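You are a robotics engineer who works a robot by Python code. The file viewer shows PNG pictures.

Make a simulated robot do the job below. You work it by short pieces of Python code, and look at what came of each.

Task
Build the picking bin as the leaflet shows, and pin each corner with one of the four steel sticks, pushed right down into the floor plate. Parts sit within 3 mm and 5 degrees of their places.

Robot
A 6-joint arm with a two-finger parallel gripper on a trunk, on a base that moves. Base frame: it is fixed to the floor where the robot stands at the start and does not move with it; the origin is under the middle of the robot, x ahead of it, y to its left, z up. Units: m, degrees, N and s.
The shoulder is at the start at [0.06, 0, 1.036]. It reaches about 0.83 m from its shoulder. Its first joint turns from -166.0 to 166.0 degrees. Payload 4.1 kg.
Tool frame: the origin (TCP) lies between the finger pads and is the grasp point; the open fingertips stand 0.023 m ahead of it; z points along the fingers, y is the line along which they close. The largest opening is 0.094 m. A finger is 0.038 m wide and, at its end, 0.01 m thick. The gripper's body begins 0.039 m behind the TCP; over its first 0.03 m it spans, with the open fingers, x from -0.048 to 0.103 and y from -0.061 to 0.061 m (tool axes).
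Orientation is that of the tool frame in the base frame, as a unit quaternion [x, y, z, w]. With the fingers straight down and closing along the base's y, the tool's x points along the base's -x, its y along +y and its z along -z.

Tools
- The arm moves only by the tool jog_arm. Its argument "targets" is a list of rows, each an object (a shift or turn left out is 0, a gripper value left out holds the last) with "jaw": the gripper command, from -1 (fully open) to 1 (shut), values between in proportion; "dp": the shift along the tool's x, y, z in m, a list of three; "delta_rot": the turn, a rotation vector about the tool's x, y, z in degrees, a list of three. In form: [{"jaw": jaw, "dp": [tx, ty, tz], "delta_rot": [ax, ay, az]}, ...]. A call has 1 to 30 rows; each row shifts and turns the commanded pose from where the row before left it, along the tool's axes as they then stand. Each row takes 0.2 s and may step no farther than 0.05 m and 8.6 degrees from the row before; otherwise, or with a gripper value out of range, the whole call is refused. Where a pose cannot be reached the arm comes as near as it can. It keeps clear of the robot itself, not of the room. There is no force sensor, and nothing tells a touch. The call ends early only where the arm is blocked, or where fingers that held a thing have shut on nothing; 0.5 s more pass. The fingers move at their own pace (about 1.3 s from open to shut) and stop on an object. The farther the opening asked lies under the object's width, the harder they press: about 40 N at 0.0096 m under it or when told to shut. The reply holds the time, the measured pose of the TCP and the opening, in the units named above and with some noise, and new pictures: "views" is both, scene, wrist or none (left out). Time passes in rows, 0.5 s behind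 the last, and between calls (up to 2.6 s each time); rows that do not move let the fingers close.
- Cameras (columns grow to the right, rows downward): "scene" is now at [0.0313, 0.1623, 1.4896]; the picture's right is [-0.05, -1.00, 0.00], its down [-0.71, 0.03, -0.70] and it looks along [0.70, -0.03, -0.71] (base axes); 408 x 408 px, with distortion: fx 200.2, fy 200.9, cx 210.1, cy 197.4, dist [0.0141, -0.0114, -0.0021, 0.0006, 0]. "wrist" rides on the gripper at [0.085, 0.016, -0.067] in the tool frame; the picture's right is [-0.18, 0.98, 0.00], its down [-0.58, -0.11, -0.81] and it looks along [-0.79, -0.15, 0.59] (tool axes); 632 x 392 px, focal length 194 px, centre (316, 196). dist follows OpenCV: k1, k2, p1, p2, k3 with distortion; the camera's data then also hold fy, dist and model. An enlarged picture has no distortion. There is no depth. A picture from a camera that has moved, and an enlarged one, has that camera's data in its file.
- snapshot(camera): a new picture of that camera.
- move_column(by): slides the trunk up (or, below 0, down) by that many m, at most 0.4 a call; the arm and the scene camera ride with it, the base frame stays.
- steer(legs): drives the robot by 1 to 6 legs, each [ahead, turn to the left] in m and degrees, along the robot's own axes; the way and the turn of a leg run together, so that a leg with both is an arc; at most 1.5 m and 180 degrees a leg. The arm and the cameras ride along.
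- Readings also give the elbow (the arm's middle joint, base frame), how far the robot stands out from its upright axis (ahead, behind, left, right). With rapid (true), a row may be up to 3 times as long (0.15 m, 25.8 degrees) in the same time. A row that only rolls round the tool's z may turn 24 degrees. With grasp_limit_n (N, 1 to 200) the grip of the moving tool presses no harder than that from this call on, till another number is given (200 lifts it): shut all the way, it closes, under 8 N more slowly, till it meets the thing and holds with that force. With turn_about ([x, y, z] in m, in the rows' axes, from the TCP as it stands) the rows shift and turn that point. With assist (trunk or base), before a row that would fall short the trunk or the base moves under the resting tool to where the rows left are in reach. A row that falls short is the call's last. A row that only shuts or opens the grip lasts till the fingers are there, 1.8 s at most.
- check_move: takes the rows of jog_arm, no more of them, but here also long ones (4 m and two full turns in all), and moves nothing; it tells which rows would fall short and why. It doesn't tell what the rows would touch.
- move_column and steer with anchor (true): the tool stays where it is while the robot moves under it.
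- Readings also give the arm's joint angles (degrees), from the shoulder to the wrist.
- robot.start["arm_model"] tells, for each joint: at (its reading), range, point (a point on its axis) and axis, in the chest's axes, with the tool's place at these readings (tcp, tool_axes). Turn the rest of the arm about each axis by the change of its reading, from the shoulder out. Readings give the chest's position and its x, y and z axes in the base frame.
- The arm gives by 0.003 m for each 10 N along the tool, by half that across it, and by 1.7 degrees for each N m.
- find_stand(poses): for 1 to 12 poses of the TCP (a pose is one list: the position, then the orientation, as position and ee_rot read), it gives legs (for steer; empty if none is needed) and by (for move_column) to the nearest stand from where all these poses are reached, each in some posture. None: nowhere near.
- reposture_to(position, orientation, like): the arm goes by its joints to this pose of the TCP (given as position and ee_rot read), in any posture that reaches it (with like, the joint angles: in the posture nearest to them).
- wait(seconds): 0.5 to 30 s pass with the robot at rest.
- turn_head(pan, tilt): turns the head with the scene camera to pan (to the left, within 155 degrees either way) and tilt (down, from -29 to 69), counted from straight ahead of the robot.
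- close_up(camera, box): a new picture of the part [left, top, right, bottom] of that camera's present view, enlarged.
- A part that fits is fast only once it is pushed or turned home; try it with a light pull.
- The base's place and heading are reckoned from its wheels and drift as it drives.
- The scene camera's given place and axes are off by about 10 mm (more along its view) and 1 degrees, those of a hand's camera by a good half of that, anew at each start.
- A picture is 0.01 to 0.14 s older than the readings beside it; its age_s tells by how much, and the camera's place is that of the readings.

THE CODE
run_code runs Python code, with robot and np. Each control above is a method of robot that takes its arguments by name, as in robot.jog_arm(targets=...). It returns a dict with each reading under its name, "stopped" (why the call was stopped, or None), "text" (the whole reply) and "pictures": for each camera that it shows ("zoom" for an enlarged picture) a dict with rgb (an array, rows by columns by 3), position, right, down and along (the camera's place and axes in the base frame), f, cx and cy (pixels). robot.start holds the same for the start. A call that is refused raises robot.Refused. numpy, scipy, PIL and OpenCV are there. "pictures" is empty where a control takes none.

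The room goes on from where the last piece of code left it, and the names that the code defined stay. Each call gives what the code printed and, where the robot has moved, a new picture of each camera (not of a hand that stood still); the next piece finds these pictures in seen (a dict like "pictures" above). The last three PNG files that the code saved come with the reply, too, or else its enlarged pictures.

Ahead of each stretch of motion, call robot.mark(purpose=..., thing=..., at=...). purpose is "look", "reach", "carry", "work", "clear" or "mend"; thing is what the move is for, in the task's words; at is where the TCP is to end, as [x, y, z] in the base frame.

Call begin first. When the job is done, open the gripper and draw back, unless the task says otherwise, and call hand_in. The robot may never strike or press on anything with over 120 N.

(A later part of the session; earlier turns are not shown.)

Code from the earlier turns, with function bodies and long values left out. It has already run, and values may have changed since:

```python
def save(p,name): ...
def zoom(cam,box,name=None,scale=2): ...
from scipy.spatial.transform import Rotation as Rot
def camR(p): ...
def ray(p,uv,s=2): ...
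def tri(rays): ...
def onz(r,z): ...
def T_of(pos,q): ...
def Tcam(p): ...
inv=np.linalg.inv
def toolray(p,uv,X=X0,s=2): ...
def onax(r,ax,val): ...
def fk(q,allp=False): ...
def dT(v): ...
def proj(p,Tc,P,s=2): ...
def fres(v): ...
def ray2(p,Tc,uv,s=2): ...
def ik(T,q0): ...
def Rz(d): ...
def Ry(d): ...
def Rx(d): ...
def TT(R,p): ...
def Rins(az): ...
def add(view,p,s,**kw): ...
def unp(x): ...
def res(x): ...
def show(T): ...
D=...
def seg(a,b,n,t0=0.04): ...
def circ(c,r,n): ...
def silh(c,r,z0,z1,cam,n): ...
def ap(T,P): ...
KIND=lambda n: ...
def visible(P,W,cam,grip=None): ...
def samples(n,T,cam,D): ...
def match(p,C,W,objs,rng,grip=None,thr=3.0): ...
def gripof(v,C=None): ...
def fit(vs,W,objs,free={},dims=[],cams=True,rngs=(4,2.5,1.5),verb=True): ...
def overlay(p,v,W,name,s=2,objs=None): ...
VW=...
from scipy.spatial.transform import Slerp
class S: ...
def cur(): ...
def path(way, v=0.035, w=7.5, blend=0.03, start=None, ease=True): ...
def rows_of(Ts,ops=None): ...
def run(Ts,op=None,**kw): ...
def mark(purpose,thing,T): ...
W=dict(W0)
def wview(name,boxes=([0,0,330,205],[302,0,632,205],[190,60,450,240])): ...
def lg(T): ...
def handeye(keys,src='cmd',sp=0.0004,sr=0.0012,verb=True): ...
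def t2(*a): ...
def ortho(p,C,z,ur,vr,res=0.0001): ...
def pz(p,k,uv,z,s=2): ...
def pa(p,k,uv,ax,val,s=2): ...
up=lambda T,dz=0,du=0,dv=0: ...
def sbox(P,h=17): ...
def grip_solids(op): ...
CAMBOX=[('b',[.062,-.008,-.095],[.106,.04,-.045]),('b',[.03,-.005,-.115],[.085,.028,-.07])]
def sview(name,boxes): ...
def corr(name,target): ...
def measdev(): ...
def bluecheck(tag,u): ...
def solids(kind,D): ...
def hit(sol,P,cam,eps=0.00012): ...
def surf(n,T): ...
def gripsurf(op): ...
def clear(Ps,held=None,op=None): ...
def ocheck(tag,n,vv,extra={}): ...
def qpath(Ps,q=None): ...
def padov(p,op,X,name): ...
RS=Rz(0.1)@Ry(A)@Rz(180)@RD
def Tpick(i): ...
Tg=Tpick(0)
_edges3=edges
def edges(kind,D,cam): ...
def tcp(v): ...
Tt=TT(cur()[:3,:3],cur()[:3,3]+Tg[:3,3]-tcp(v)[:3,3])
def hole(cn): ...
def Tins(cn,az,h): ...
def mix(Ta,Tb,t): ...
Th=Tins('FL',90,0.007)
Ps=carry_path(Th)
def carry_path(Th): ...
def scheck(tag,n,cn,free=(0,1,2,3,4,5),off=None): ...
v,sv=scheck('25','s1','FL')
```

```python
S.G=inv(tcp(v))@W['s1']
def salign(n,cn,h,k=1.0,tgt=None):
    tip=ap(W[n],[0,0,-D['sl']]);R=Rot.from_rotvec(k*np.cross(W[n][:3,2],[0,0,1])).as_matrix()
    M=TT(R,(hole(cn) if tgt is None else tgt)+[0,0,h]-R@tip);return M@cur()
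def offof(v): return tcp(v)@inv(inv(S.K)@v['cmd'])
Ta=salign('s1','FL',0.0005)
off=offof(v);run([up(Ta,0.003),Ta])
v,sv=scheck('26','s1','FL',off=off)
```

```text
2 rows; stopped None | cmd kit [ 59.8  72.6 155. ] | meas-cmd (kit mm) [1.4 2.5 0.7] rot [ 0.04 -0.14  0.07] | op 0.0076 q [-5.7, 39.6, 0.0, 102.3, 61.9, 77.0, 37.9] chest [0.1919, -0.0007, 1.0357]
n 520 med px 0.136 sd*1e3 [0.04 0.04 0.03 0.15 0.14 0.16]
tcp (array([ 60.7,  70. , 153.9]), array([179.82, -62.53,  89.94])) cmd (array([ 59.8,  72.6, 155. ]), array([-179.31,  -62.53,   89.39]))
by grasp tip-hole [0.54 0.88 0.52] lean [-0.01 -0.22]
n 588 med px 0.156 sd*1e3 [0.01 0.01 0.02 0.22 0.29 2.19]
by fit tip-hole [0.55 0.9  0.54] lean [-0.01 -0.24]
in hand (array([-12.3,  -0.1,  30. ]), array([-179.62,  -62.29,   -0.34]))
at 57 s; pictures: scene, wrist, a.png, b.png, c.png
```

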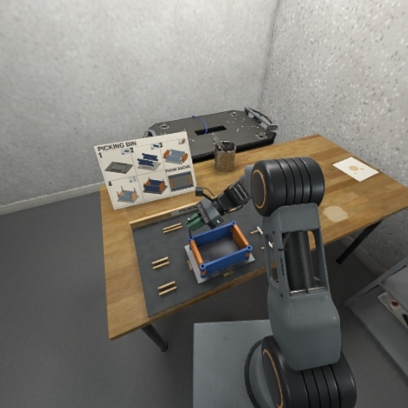

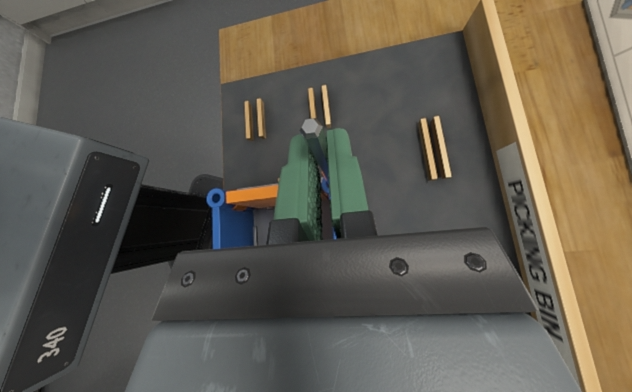

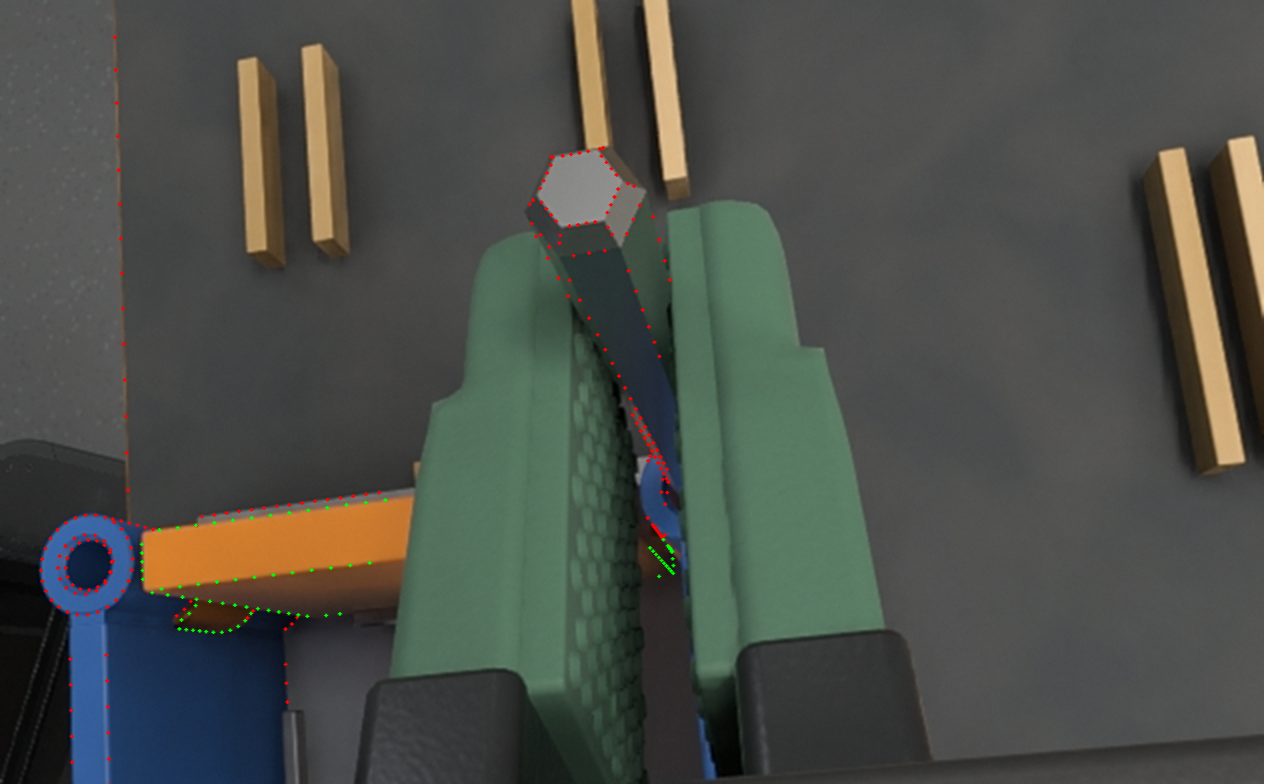

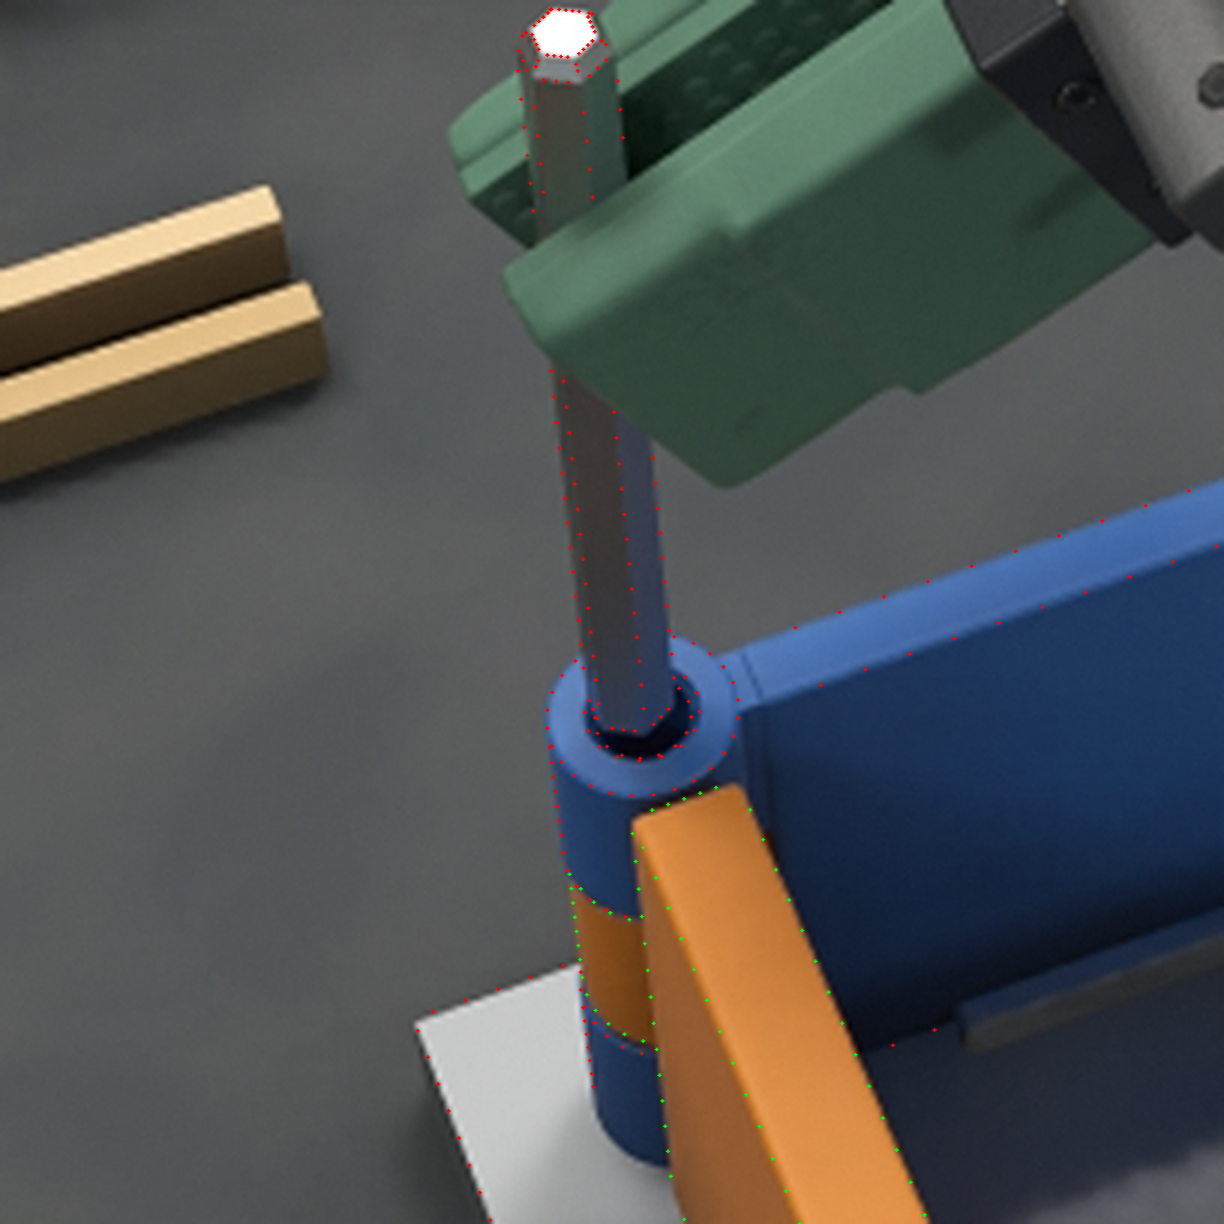

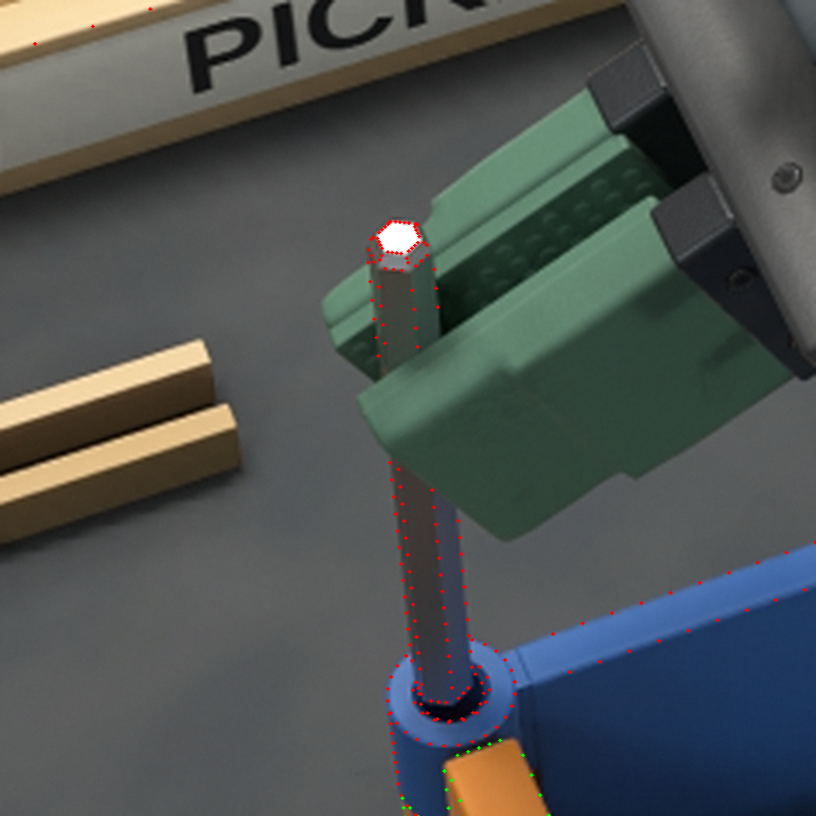

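```python
off=offof(v);Ta=up(cur(),-0.001,-0.0007,-0.0008)
mark('work','first steel stick',up(Ta,-0.047))
d0=measdev()
run([Ta,up(Ta,-.003)]+path([up(Ta,-0.031)],start=up(Ta,-.003),v=0.007))
if (measdev()-d0)[2]<0.002:
    run(path([up(Ta,-0.0465)],v=0.008))
v,sv=scheck('27','s1','FL',off=off)
```

```text
7 rows; stopped None | cmd kit [ 59.1  71.8 123. ] | meas-cmd (kit mm) [-0.4  2.2  0.7] rot [-0.02 -0.23 -0.09] | op 0.0076 q [-5.6, 43.5, 0.0, 102.1, 62.7, 75.2, 34.5] chest [0.1919, -0.0007, 1.0357]
3 rows; stopped None | cmd kit [ 59.1  71.8 107.5] | meas-cmd (kit mm) [-0.6  1.4  1.1] rot [-0.03 -0.15  0.25] | op 0.0076 q [-5.5, 45.7, 0.0, 101.6, 63.0, 74.5, 32.9] chest [0.1919, -0.0007, 1.0357]
n 346 med px 0.258 sd*1e3 [0.08 0.09 0.06 0.54 0.31 0.54]
tcp (array([ 60.3,  68.7, 108. ]), array([-179.37,  -62.49,   89.04])) cmd (array([ 59.1,  71.8, 107.5]), array([-179.31,  -62.53,   89.39]))
by grasp tip-hole [ -0.34  -0.46 -45.32] lean [ 0.36 -0.19]
n 319 med px 0.169 sd*1e3 [0.04 0.03 0.06 0.64 0.89 2.76]
by fit tip-hole [ -0.29  -0.73 -45.32] lean [ 0.34 -0.03]
in hand (array([-12.4,  -0. ,  29.9]), array([178.95, -62.47,   1.25]))
at 60 s; pictures: scene, wrist, a.png, b.png, c.png
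```

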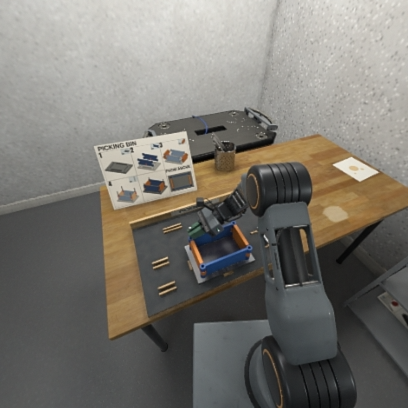

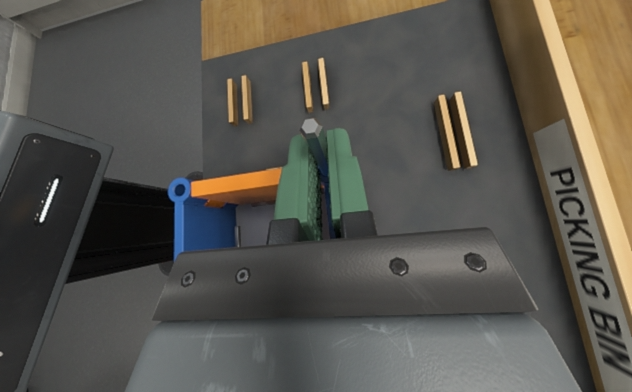

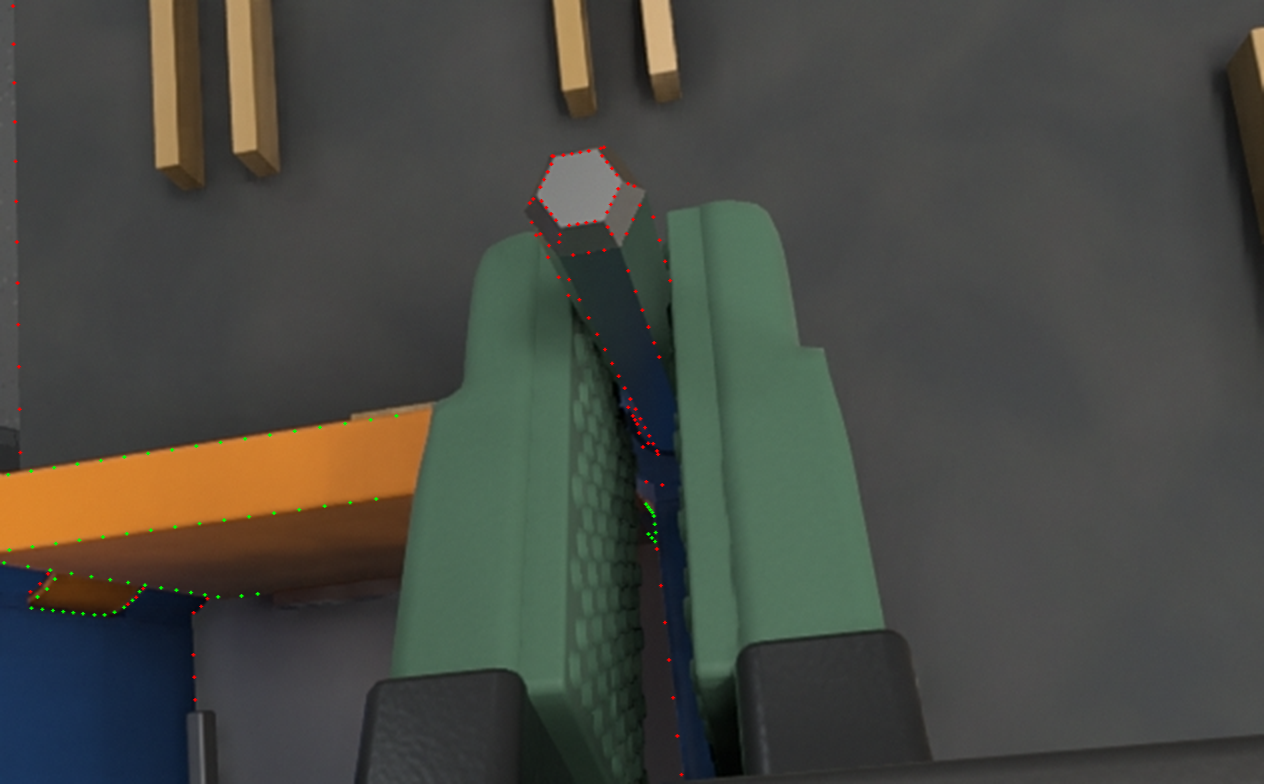

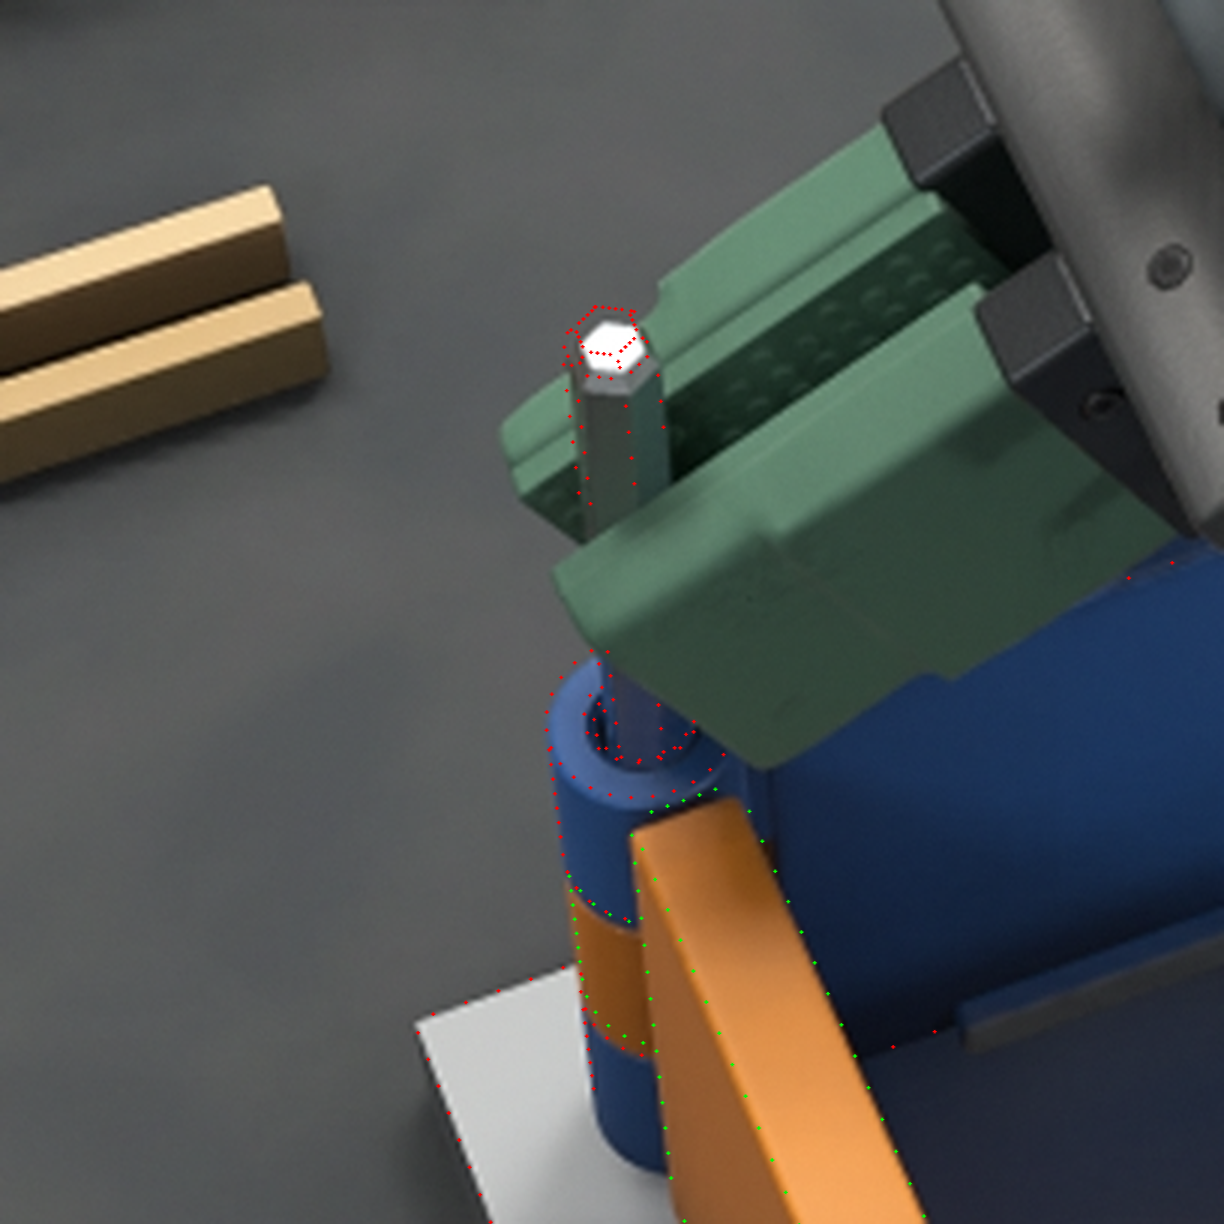

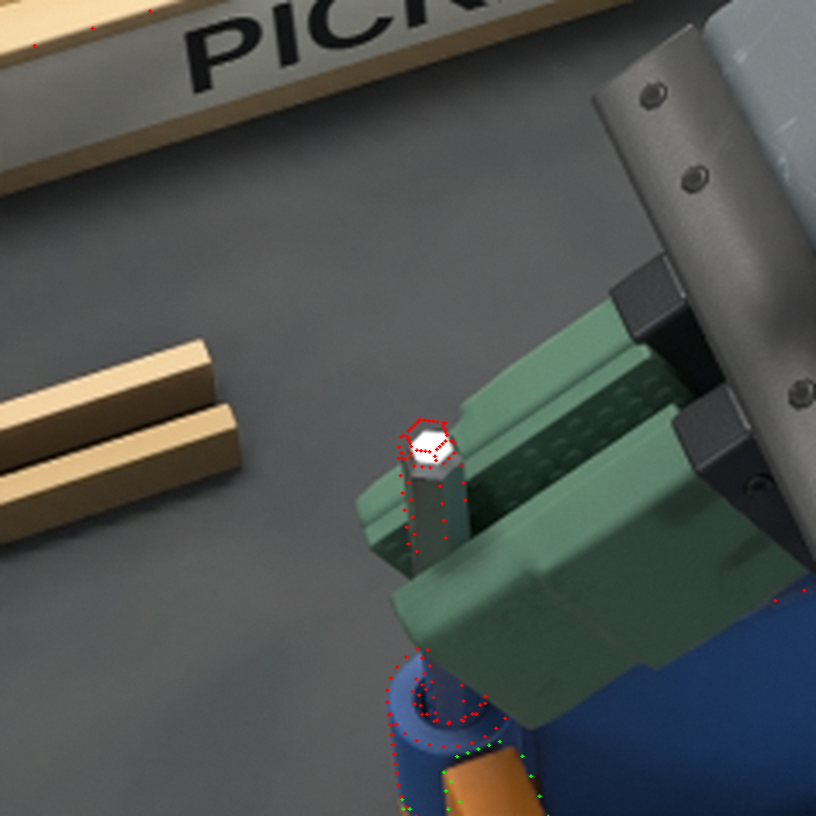

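```python
print([pz(VW['W25']['pics'][2],'W25',uv,-.004) for uv in[(240,49),(259,46),(251,239),(268,237),(304,36),(323,33),(314,229),(332,227),(1146,142),(1168,139),(1182,452),(1203,449),(1213,130),(1236,128)]])
D.update(cz=-0.003,ci=0.0066,co=0.0126,cl=0.030,bi=0.0046,bo=0.0106,bl=0.04)
_edges4=edges;_K=KIND
KIND=lambda n:'cleat' if n=='c' else _K(n)
def edges(kind,D,cam):
    if kind!='cleat':return _edges4(kind,D,cam)
    E=[];z=D['cz']
    for (u,vv,a,b,l) in[(.05,.22,'ci','co','cl'),(-.05,.22,'ci','co','cl'),(.1902,.135,'bi','bo','bl'),(.1902,-.135,'bi','bo','bl')]:
        a,b,l=D[a],D[b],D[l]
        for s in(1,-1):
            for x in(a,b):E.append(seg([u+s*x,vv-l,z],[u+s*x,vv+l,z],14))
            for k in(1,-1):E.append(seg([u+s*a,vv+k*l,z],[u+s*b,vv+k*l,z],5,.25))
    return np.concatenate([e[0] for e in E]),np.concatenate([e[1] for e in E])
W['c']=np.eye(4)
sc_=sview('S27c',[[130,238,198,306],[140,194,200,254]]);sc_['C']=sv['C'].copy()
vs=[VW['W25'],VW['W26'],sc_]
Wt={k:T for k,T in W.items() if k!='s1'}
fit(vs,Wt,['c'],dims=['cz','ci','co','cl','bi','bo','bl'],cams=False,rngs=(4,3,2,1.5));print({k:round(D[k]*1000,2) for k in['cz','ci','co','cl','bi','bo','bl']})
fit([v],W,['c','m','b2'],rngs=(6,3,1.5));fit([sv],W,['p','m','c','b2'],rngs=(3,1.5));W['s1']=tcp(v)@S.G;print(show(tcp(v)))
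fit([v,sv],W,['b1','o2','s1'],{'b1':(0,1,4,5),'o2':(0,1,5),'s1':range(6)},cams=False,rngs=(6,4,2,1.5))
for k in('b1','o2','s1'):print(k,show(W[k]))
print(ap(W['s1'],[0,0,-.055]),hole('FL'))
overlay(v['pics'][1],v,W,'a.png');overlay(sv['pics'][1],sv,W,'b.png',3);overlay(sc_['pics'][0],sc_,W,'c.png',2)
```

```text
[array([-63.5, 251.4,  -4. ]), array([-57.4, 251.2,  -4. ]), array([-63.3, 191.3,  -4. ]), array([-58., 191.,  -4.]), array([-43.2, 251.5,  -4. ]), array([-37.2, 251.2,  -4. ]), array([-43.9, 191. ,  -4. ]), array([-38.4, 190.7,  -4. ]), array([180.2, 175.8,  -4. ]), array([185.4, 175.6,  -4. ]), array([175.5,  95.2,  -4. ]), array([180.3,  95.3,  -4. ]), array([196.2, 176. ,  -4. ]), array([201.6, 175.5,  -4. ])]
n 1148 med px 0.138 sd*1e3 [0.01 0.01 0.01 0.01 0.02 0.01 0.02]
{'cz': np.float64(-2.36), 'ci': np.float64(6.93), 'co': np.float64(13.07), 'cl': np.float64(29.98), 'bi': np.float64(4.99), 'bo': np.float64(11.03), 'bl': np.float64(40.03)}
n 528 med px 0.116 sd*1e3 [0.05 0.04 0.02 0.17 0.18 0.1 ]
n 699 med px 0.144 sd*1e3 [0.14 0.15 0.09 0.18 0.15 0.16]
(array([ 58.7,  69.3, 107.8]), array([179.76, -62.51,  89.98]))
n 1160 med px 0.2 sd*1e3 [0.02 2.88 0.49 0.01 0.03 0.34 0.05 0.05 0.03 0.86 1.   3.48]
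b1 (array([61.3,  0.4,  0.1]), array([-0.13, -1.24,  0.43]))
o2 (array([-1.1, 90.1,  0.3]), array([ 0.  ,  0.  , 90.42]))
s1 (array([58.8, 90. , 83. ]), array([-0.08, -0.05, 89.87]))
[0.0589 0.0901 0.028 ] [0.059  0.0906 0.0735]
at 60 s; pictures: a.png, b.png, c.png
```

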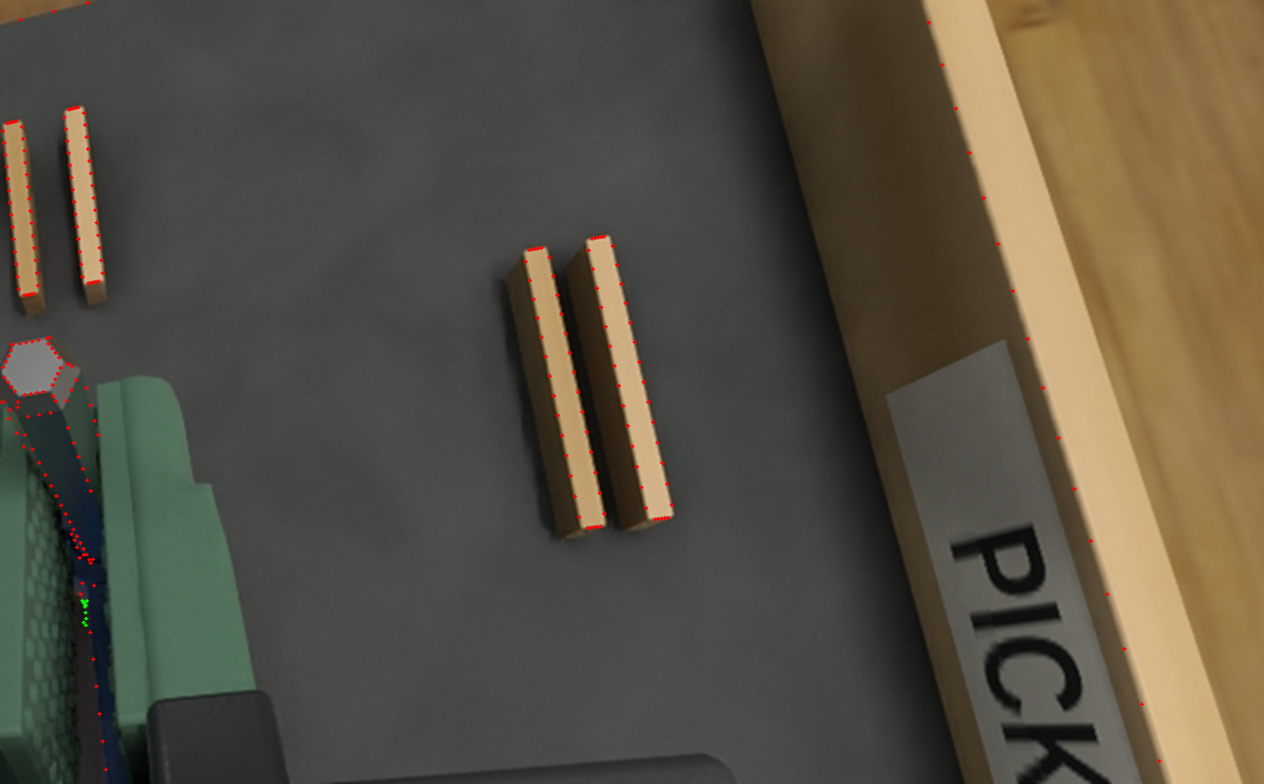

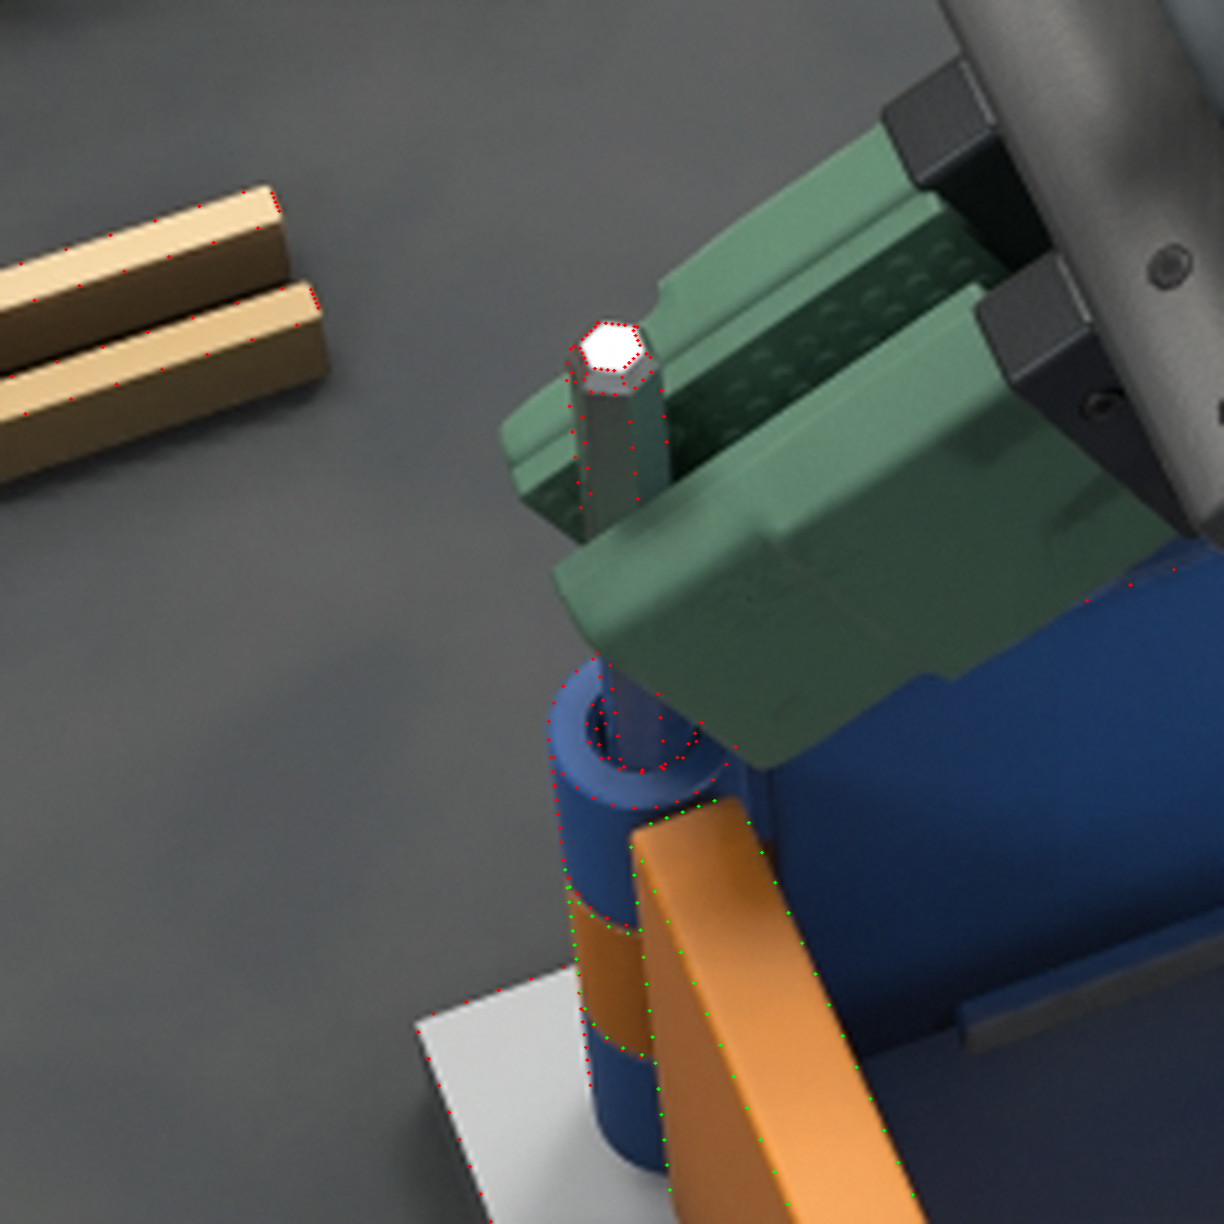

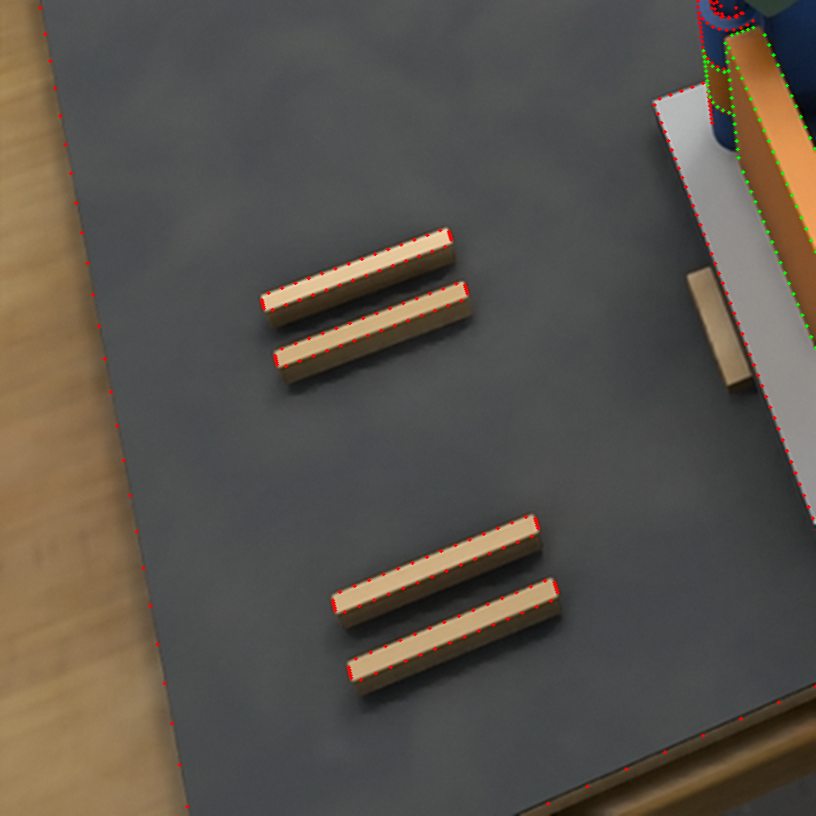

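```python
off=offof(v);Tb=up(cur(),-0.002,0.001)
run([Tb,Tb],op=[None,0.018])
def scheck2(tag,n,cn,off,z):
    h=np.array([.06 if cn[0]=='F' else -.06,.09 if cn[1]=='L' else -.09,.0737])
    v=wview('W'+tag,([0,30,330,235],[302,30,632,235],[240,90,400,240],[275,140,381,206]));v['C']=off@v['C']
    sv=sview('S'+tag,[[176,210,266,300],sbox(h+[0,0,.02]),[130,238,198,306],[140,194,200,254]])
    fit([v],W,['c','m','p']+[k for k in W if k[0]=='s' and W[k][2,3]<0.01],rngs=(8,5,3,1.5));fit([sv],W,['p','m','c'],rngs=(3,1.5),verb=False);print('tcp',show(tcp(v)))
    sv['grip']=(inv(sv['C'])@tcp(v),S.op,CAMBOX)
    W[n]=TT(W[n][:3,:3],[h[0],h[1],z])
    overlay(v['pics'][2],v,W,'a.png');overlay(sv['pics'][1],sv,W,'b.png',3)
    return v,sv
W['b1']=TT(np.eye(3),[.0602,0,.0002]);W['o2']=TT(Rz(90),[0,.09,.0002])
v,sv=scheck2('28','s1','FL',off,0.045)
```

```text
2 rows; stopped None | cmd kit [ 60.1  71.8 105.5] | meas-cmd (kit mm) [-1.3  2.4  0.9] rot [-0.21 -0.24 -0.02] | op 0.0175 q [-5.6, 46.1, 0.0, 101.4, 63.1, 74.4, 32.8] chest [0.1919, -0.0007, 1.0357]
n 419 med px 0.113 sd*1e3 [0.06 0.06 0.03 0.26 0.2  0.16]
tcp (array([ 59.6,  69.4, 105.6]), array([179.82, -62.46,  89.94]))
at 61 s; pictures: scene, wrist, a.png, b.png
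```

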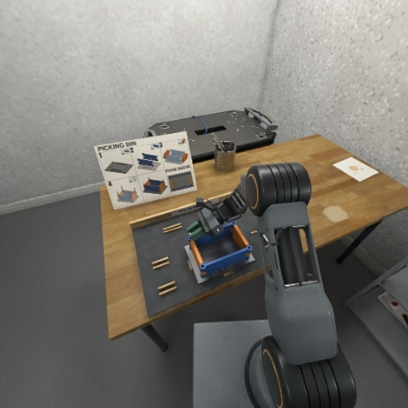

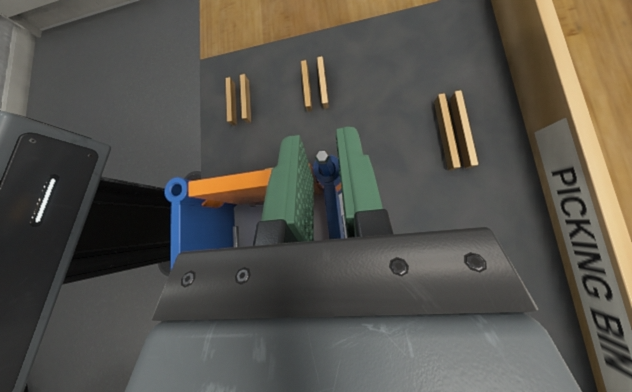

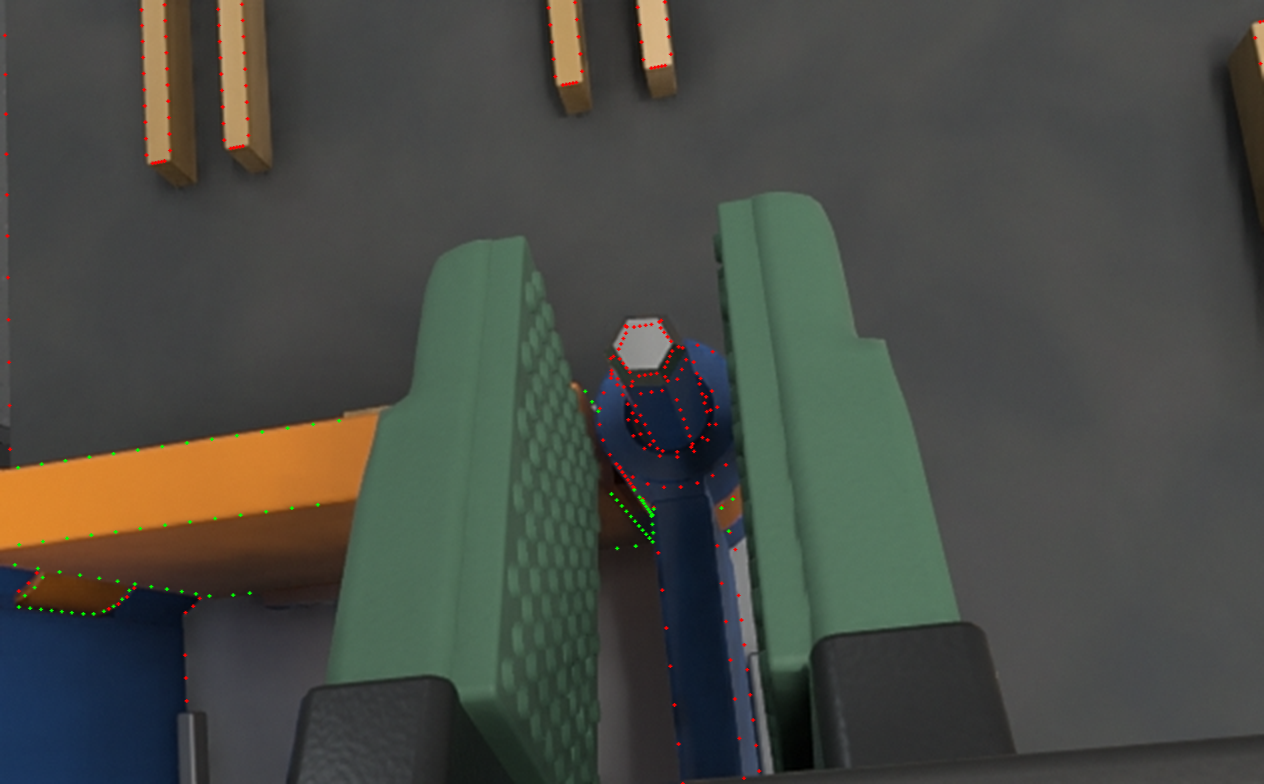

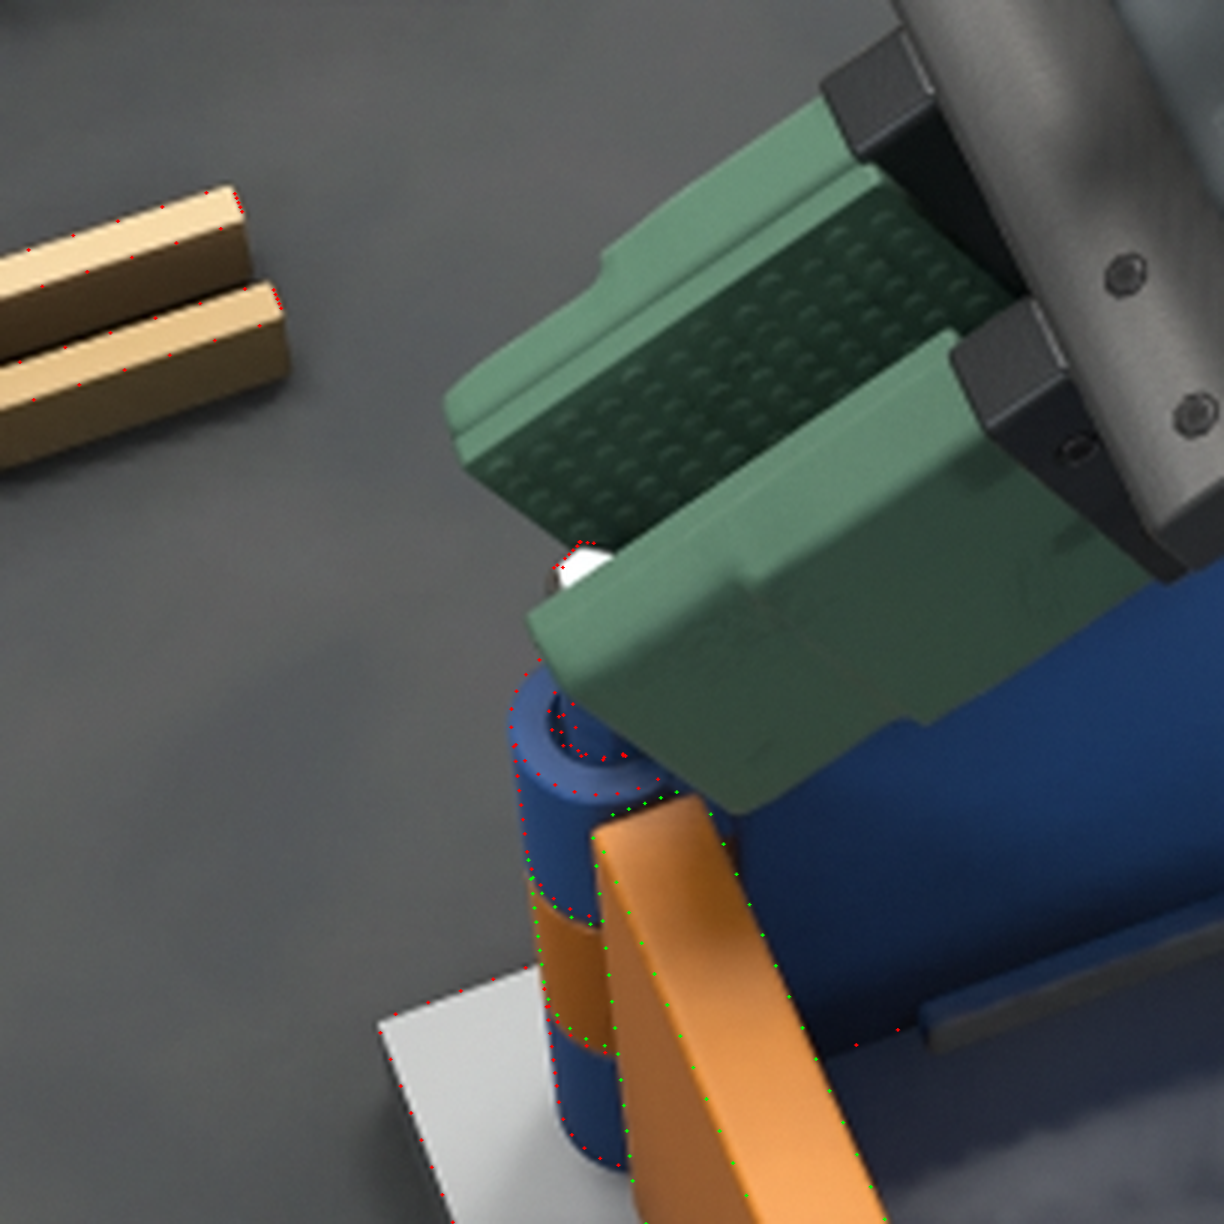

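```python
fit([v,sv],W,['s1'],{'s1':(0,1,2,5)},cams=False,rngs=(5,3,2));print(show(W['s1']),ap(W['s1'],[0,0,.055]))
print(t2(('W28',v['pics'][2],(660,319),2),('S28',sv['pics'][1],(604,551),3)),t2(('W28',v['pics'][2],(628,319),2),('S28',sv['pics'][1],(557,566),3)),t2(('W28',v['pics'][2],(643,345),2),('S28',sv['pics'][1],(588,572),3)))
overlay(v['pics'][3],v,W,'a.png',objs=['s1']);
z=zoom('scene',sbox([.06,.09,.1],8));overlay(z,sv,W,'b.png',2,objs=['s1'])
```

```text
n 287 med px 0.24 sd*1e3 [0.03 0.02 0.09 5.38]
(array([59.7, 91. , 44.4]), array([-0.08, -0.06, 83.46])) [0.0596 0.0909 0.0994]
(array([ 60.9,  90.2, 102.7]), np.float64(4.3)) (array([ 59. ,  93.2, 102.7]), np.float64(1.2)) (array([59.6, 90.6, 99.7]), np.float64(0.2))
at 61 s; pictures: a.png, b.png
```

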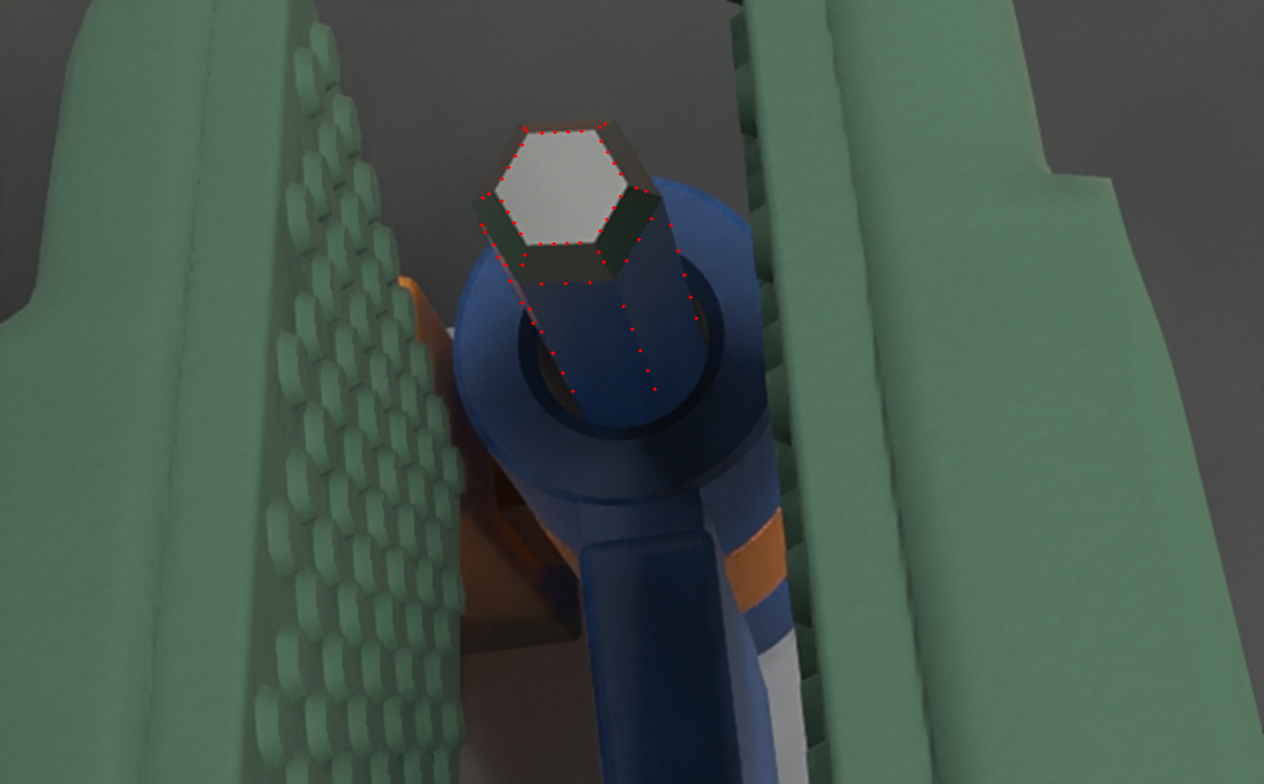

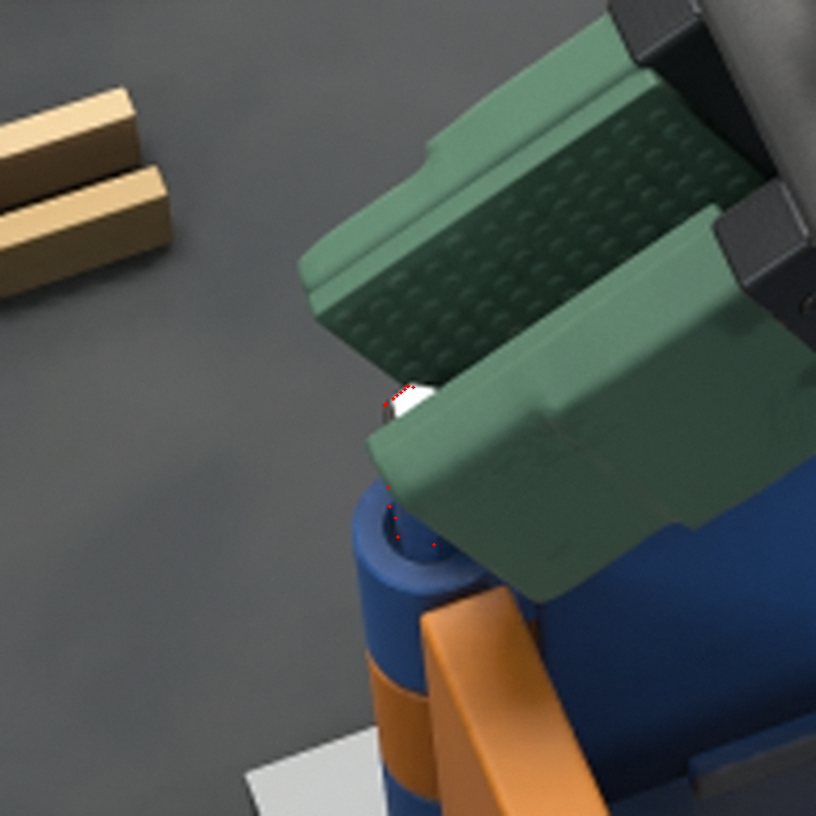

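```python
off=offof(v);Tr=up(cur(),0.003,0.0002,0.012)
mark('work','first steel stick',up(Tr,-0.0035))
run([up(Tr,0,0,-0.005),Tr,Tr,up(Tr,-0.002),up(Tr,-0.0042)],op=[None,None,0.0,0.0,0.0])
v,sv=scheck2('29','s1','FL',off,0.045)
def stop(n,v,sv):
    best=None
    for a in(0,15,30,45):
        Wt=dict(W);Wt[n]=W[n]@TT(Rz(a),[0,0,0])
        try:
            fit([v,sv],Wt,[n],{n:(0,1,2,5)},cams=False,rngs=(8,5,3,2),verb=False)
            sc=sum(m[n][3].sum() for m in[match(p,v['C'],Wt,[n],1.0,gripof(v)) for p in v['pics']] if n in m)
        except Exception as e:continue
        if best is None or sc>best[0]:best=(sc,Wt[n])
    W[n]=best[1];print(n,'top',np.round(ap(W[n],[0,0,.055])*1000,1))
    overlay(v['pics'][3],v,W,'c.png',objs=[n])
stop('s1',v,sv)
```

```text
5 rows; stopped None | cmd kit [ 60.3  83.8 104.3] | meas-cmd (kit mm) [0.3 2.5 4.8] rot [ 0.21 -0.22  0.13] | op 0.0077 q [-7.0, 45.7, 0.0, 101.8, 64.3, 73.9, 33.0] chest [0.1915, -0.0011, 1.0356]
n 511 med px 0.098 sd*1e3 [0.05 0.04 0.03 0.19 0.17 0.1 ]
tcp (array([ 59.9,  81.4, 107.8]), array([179.77, -62.62,  90.  ]))
s1 top [ 59.9  90.3 100. ]
at 63 s; pictures: scene, wrist, a.png, b.png, c.png
```

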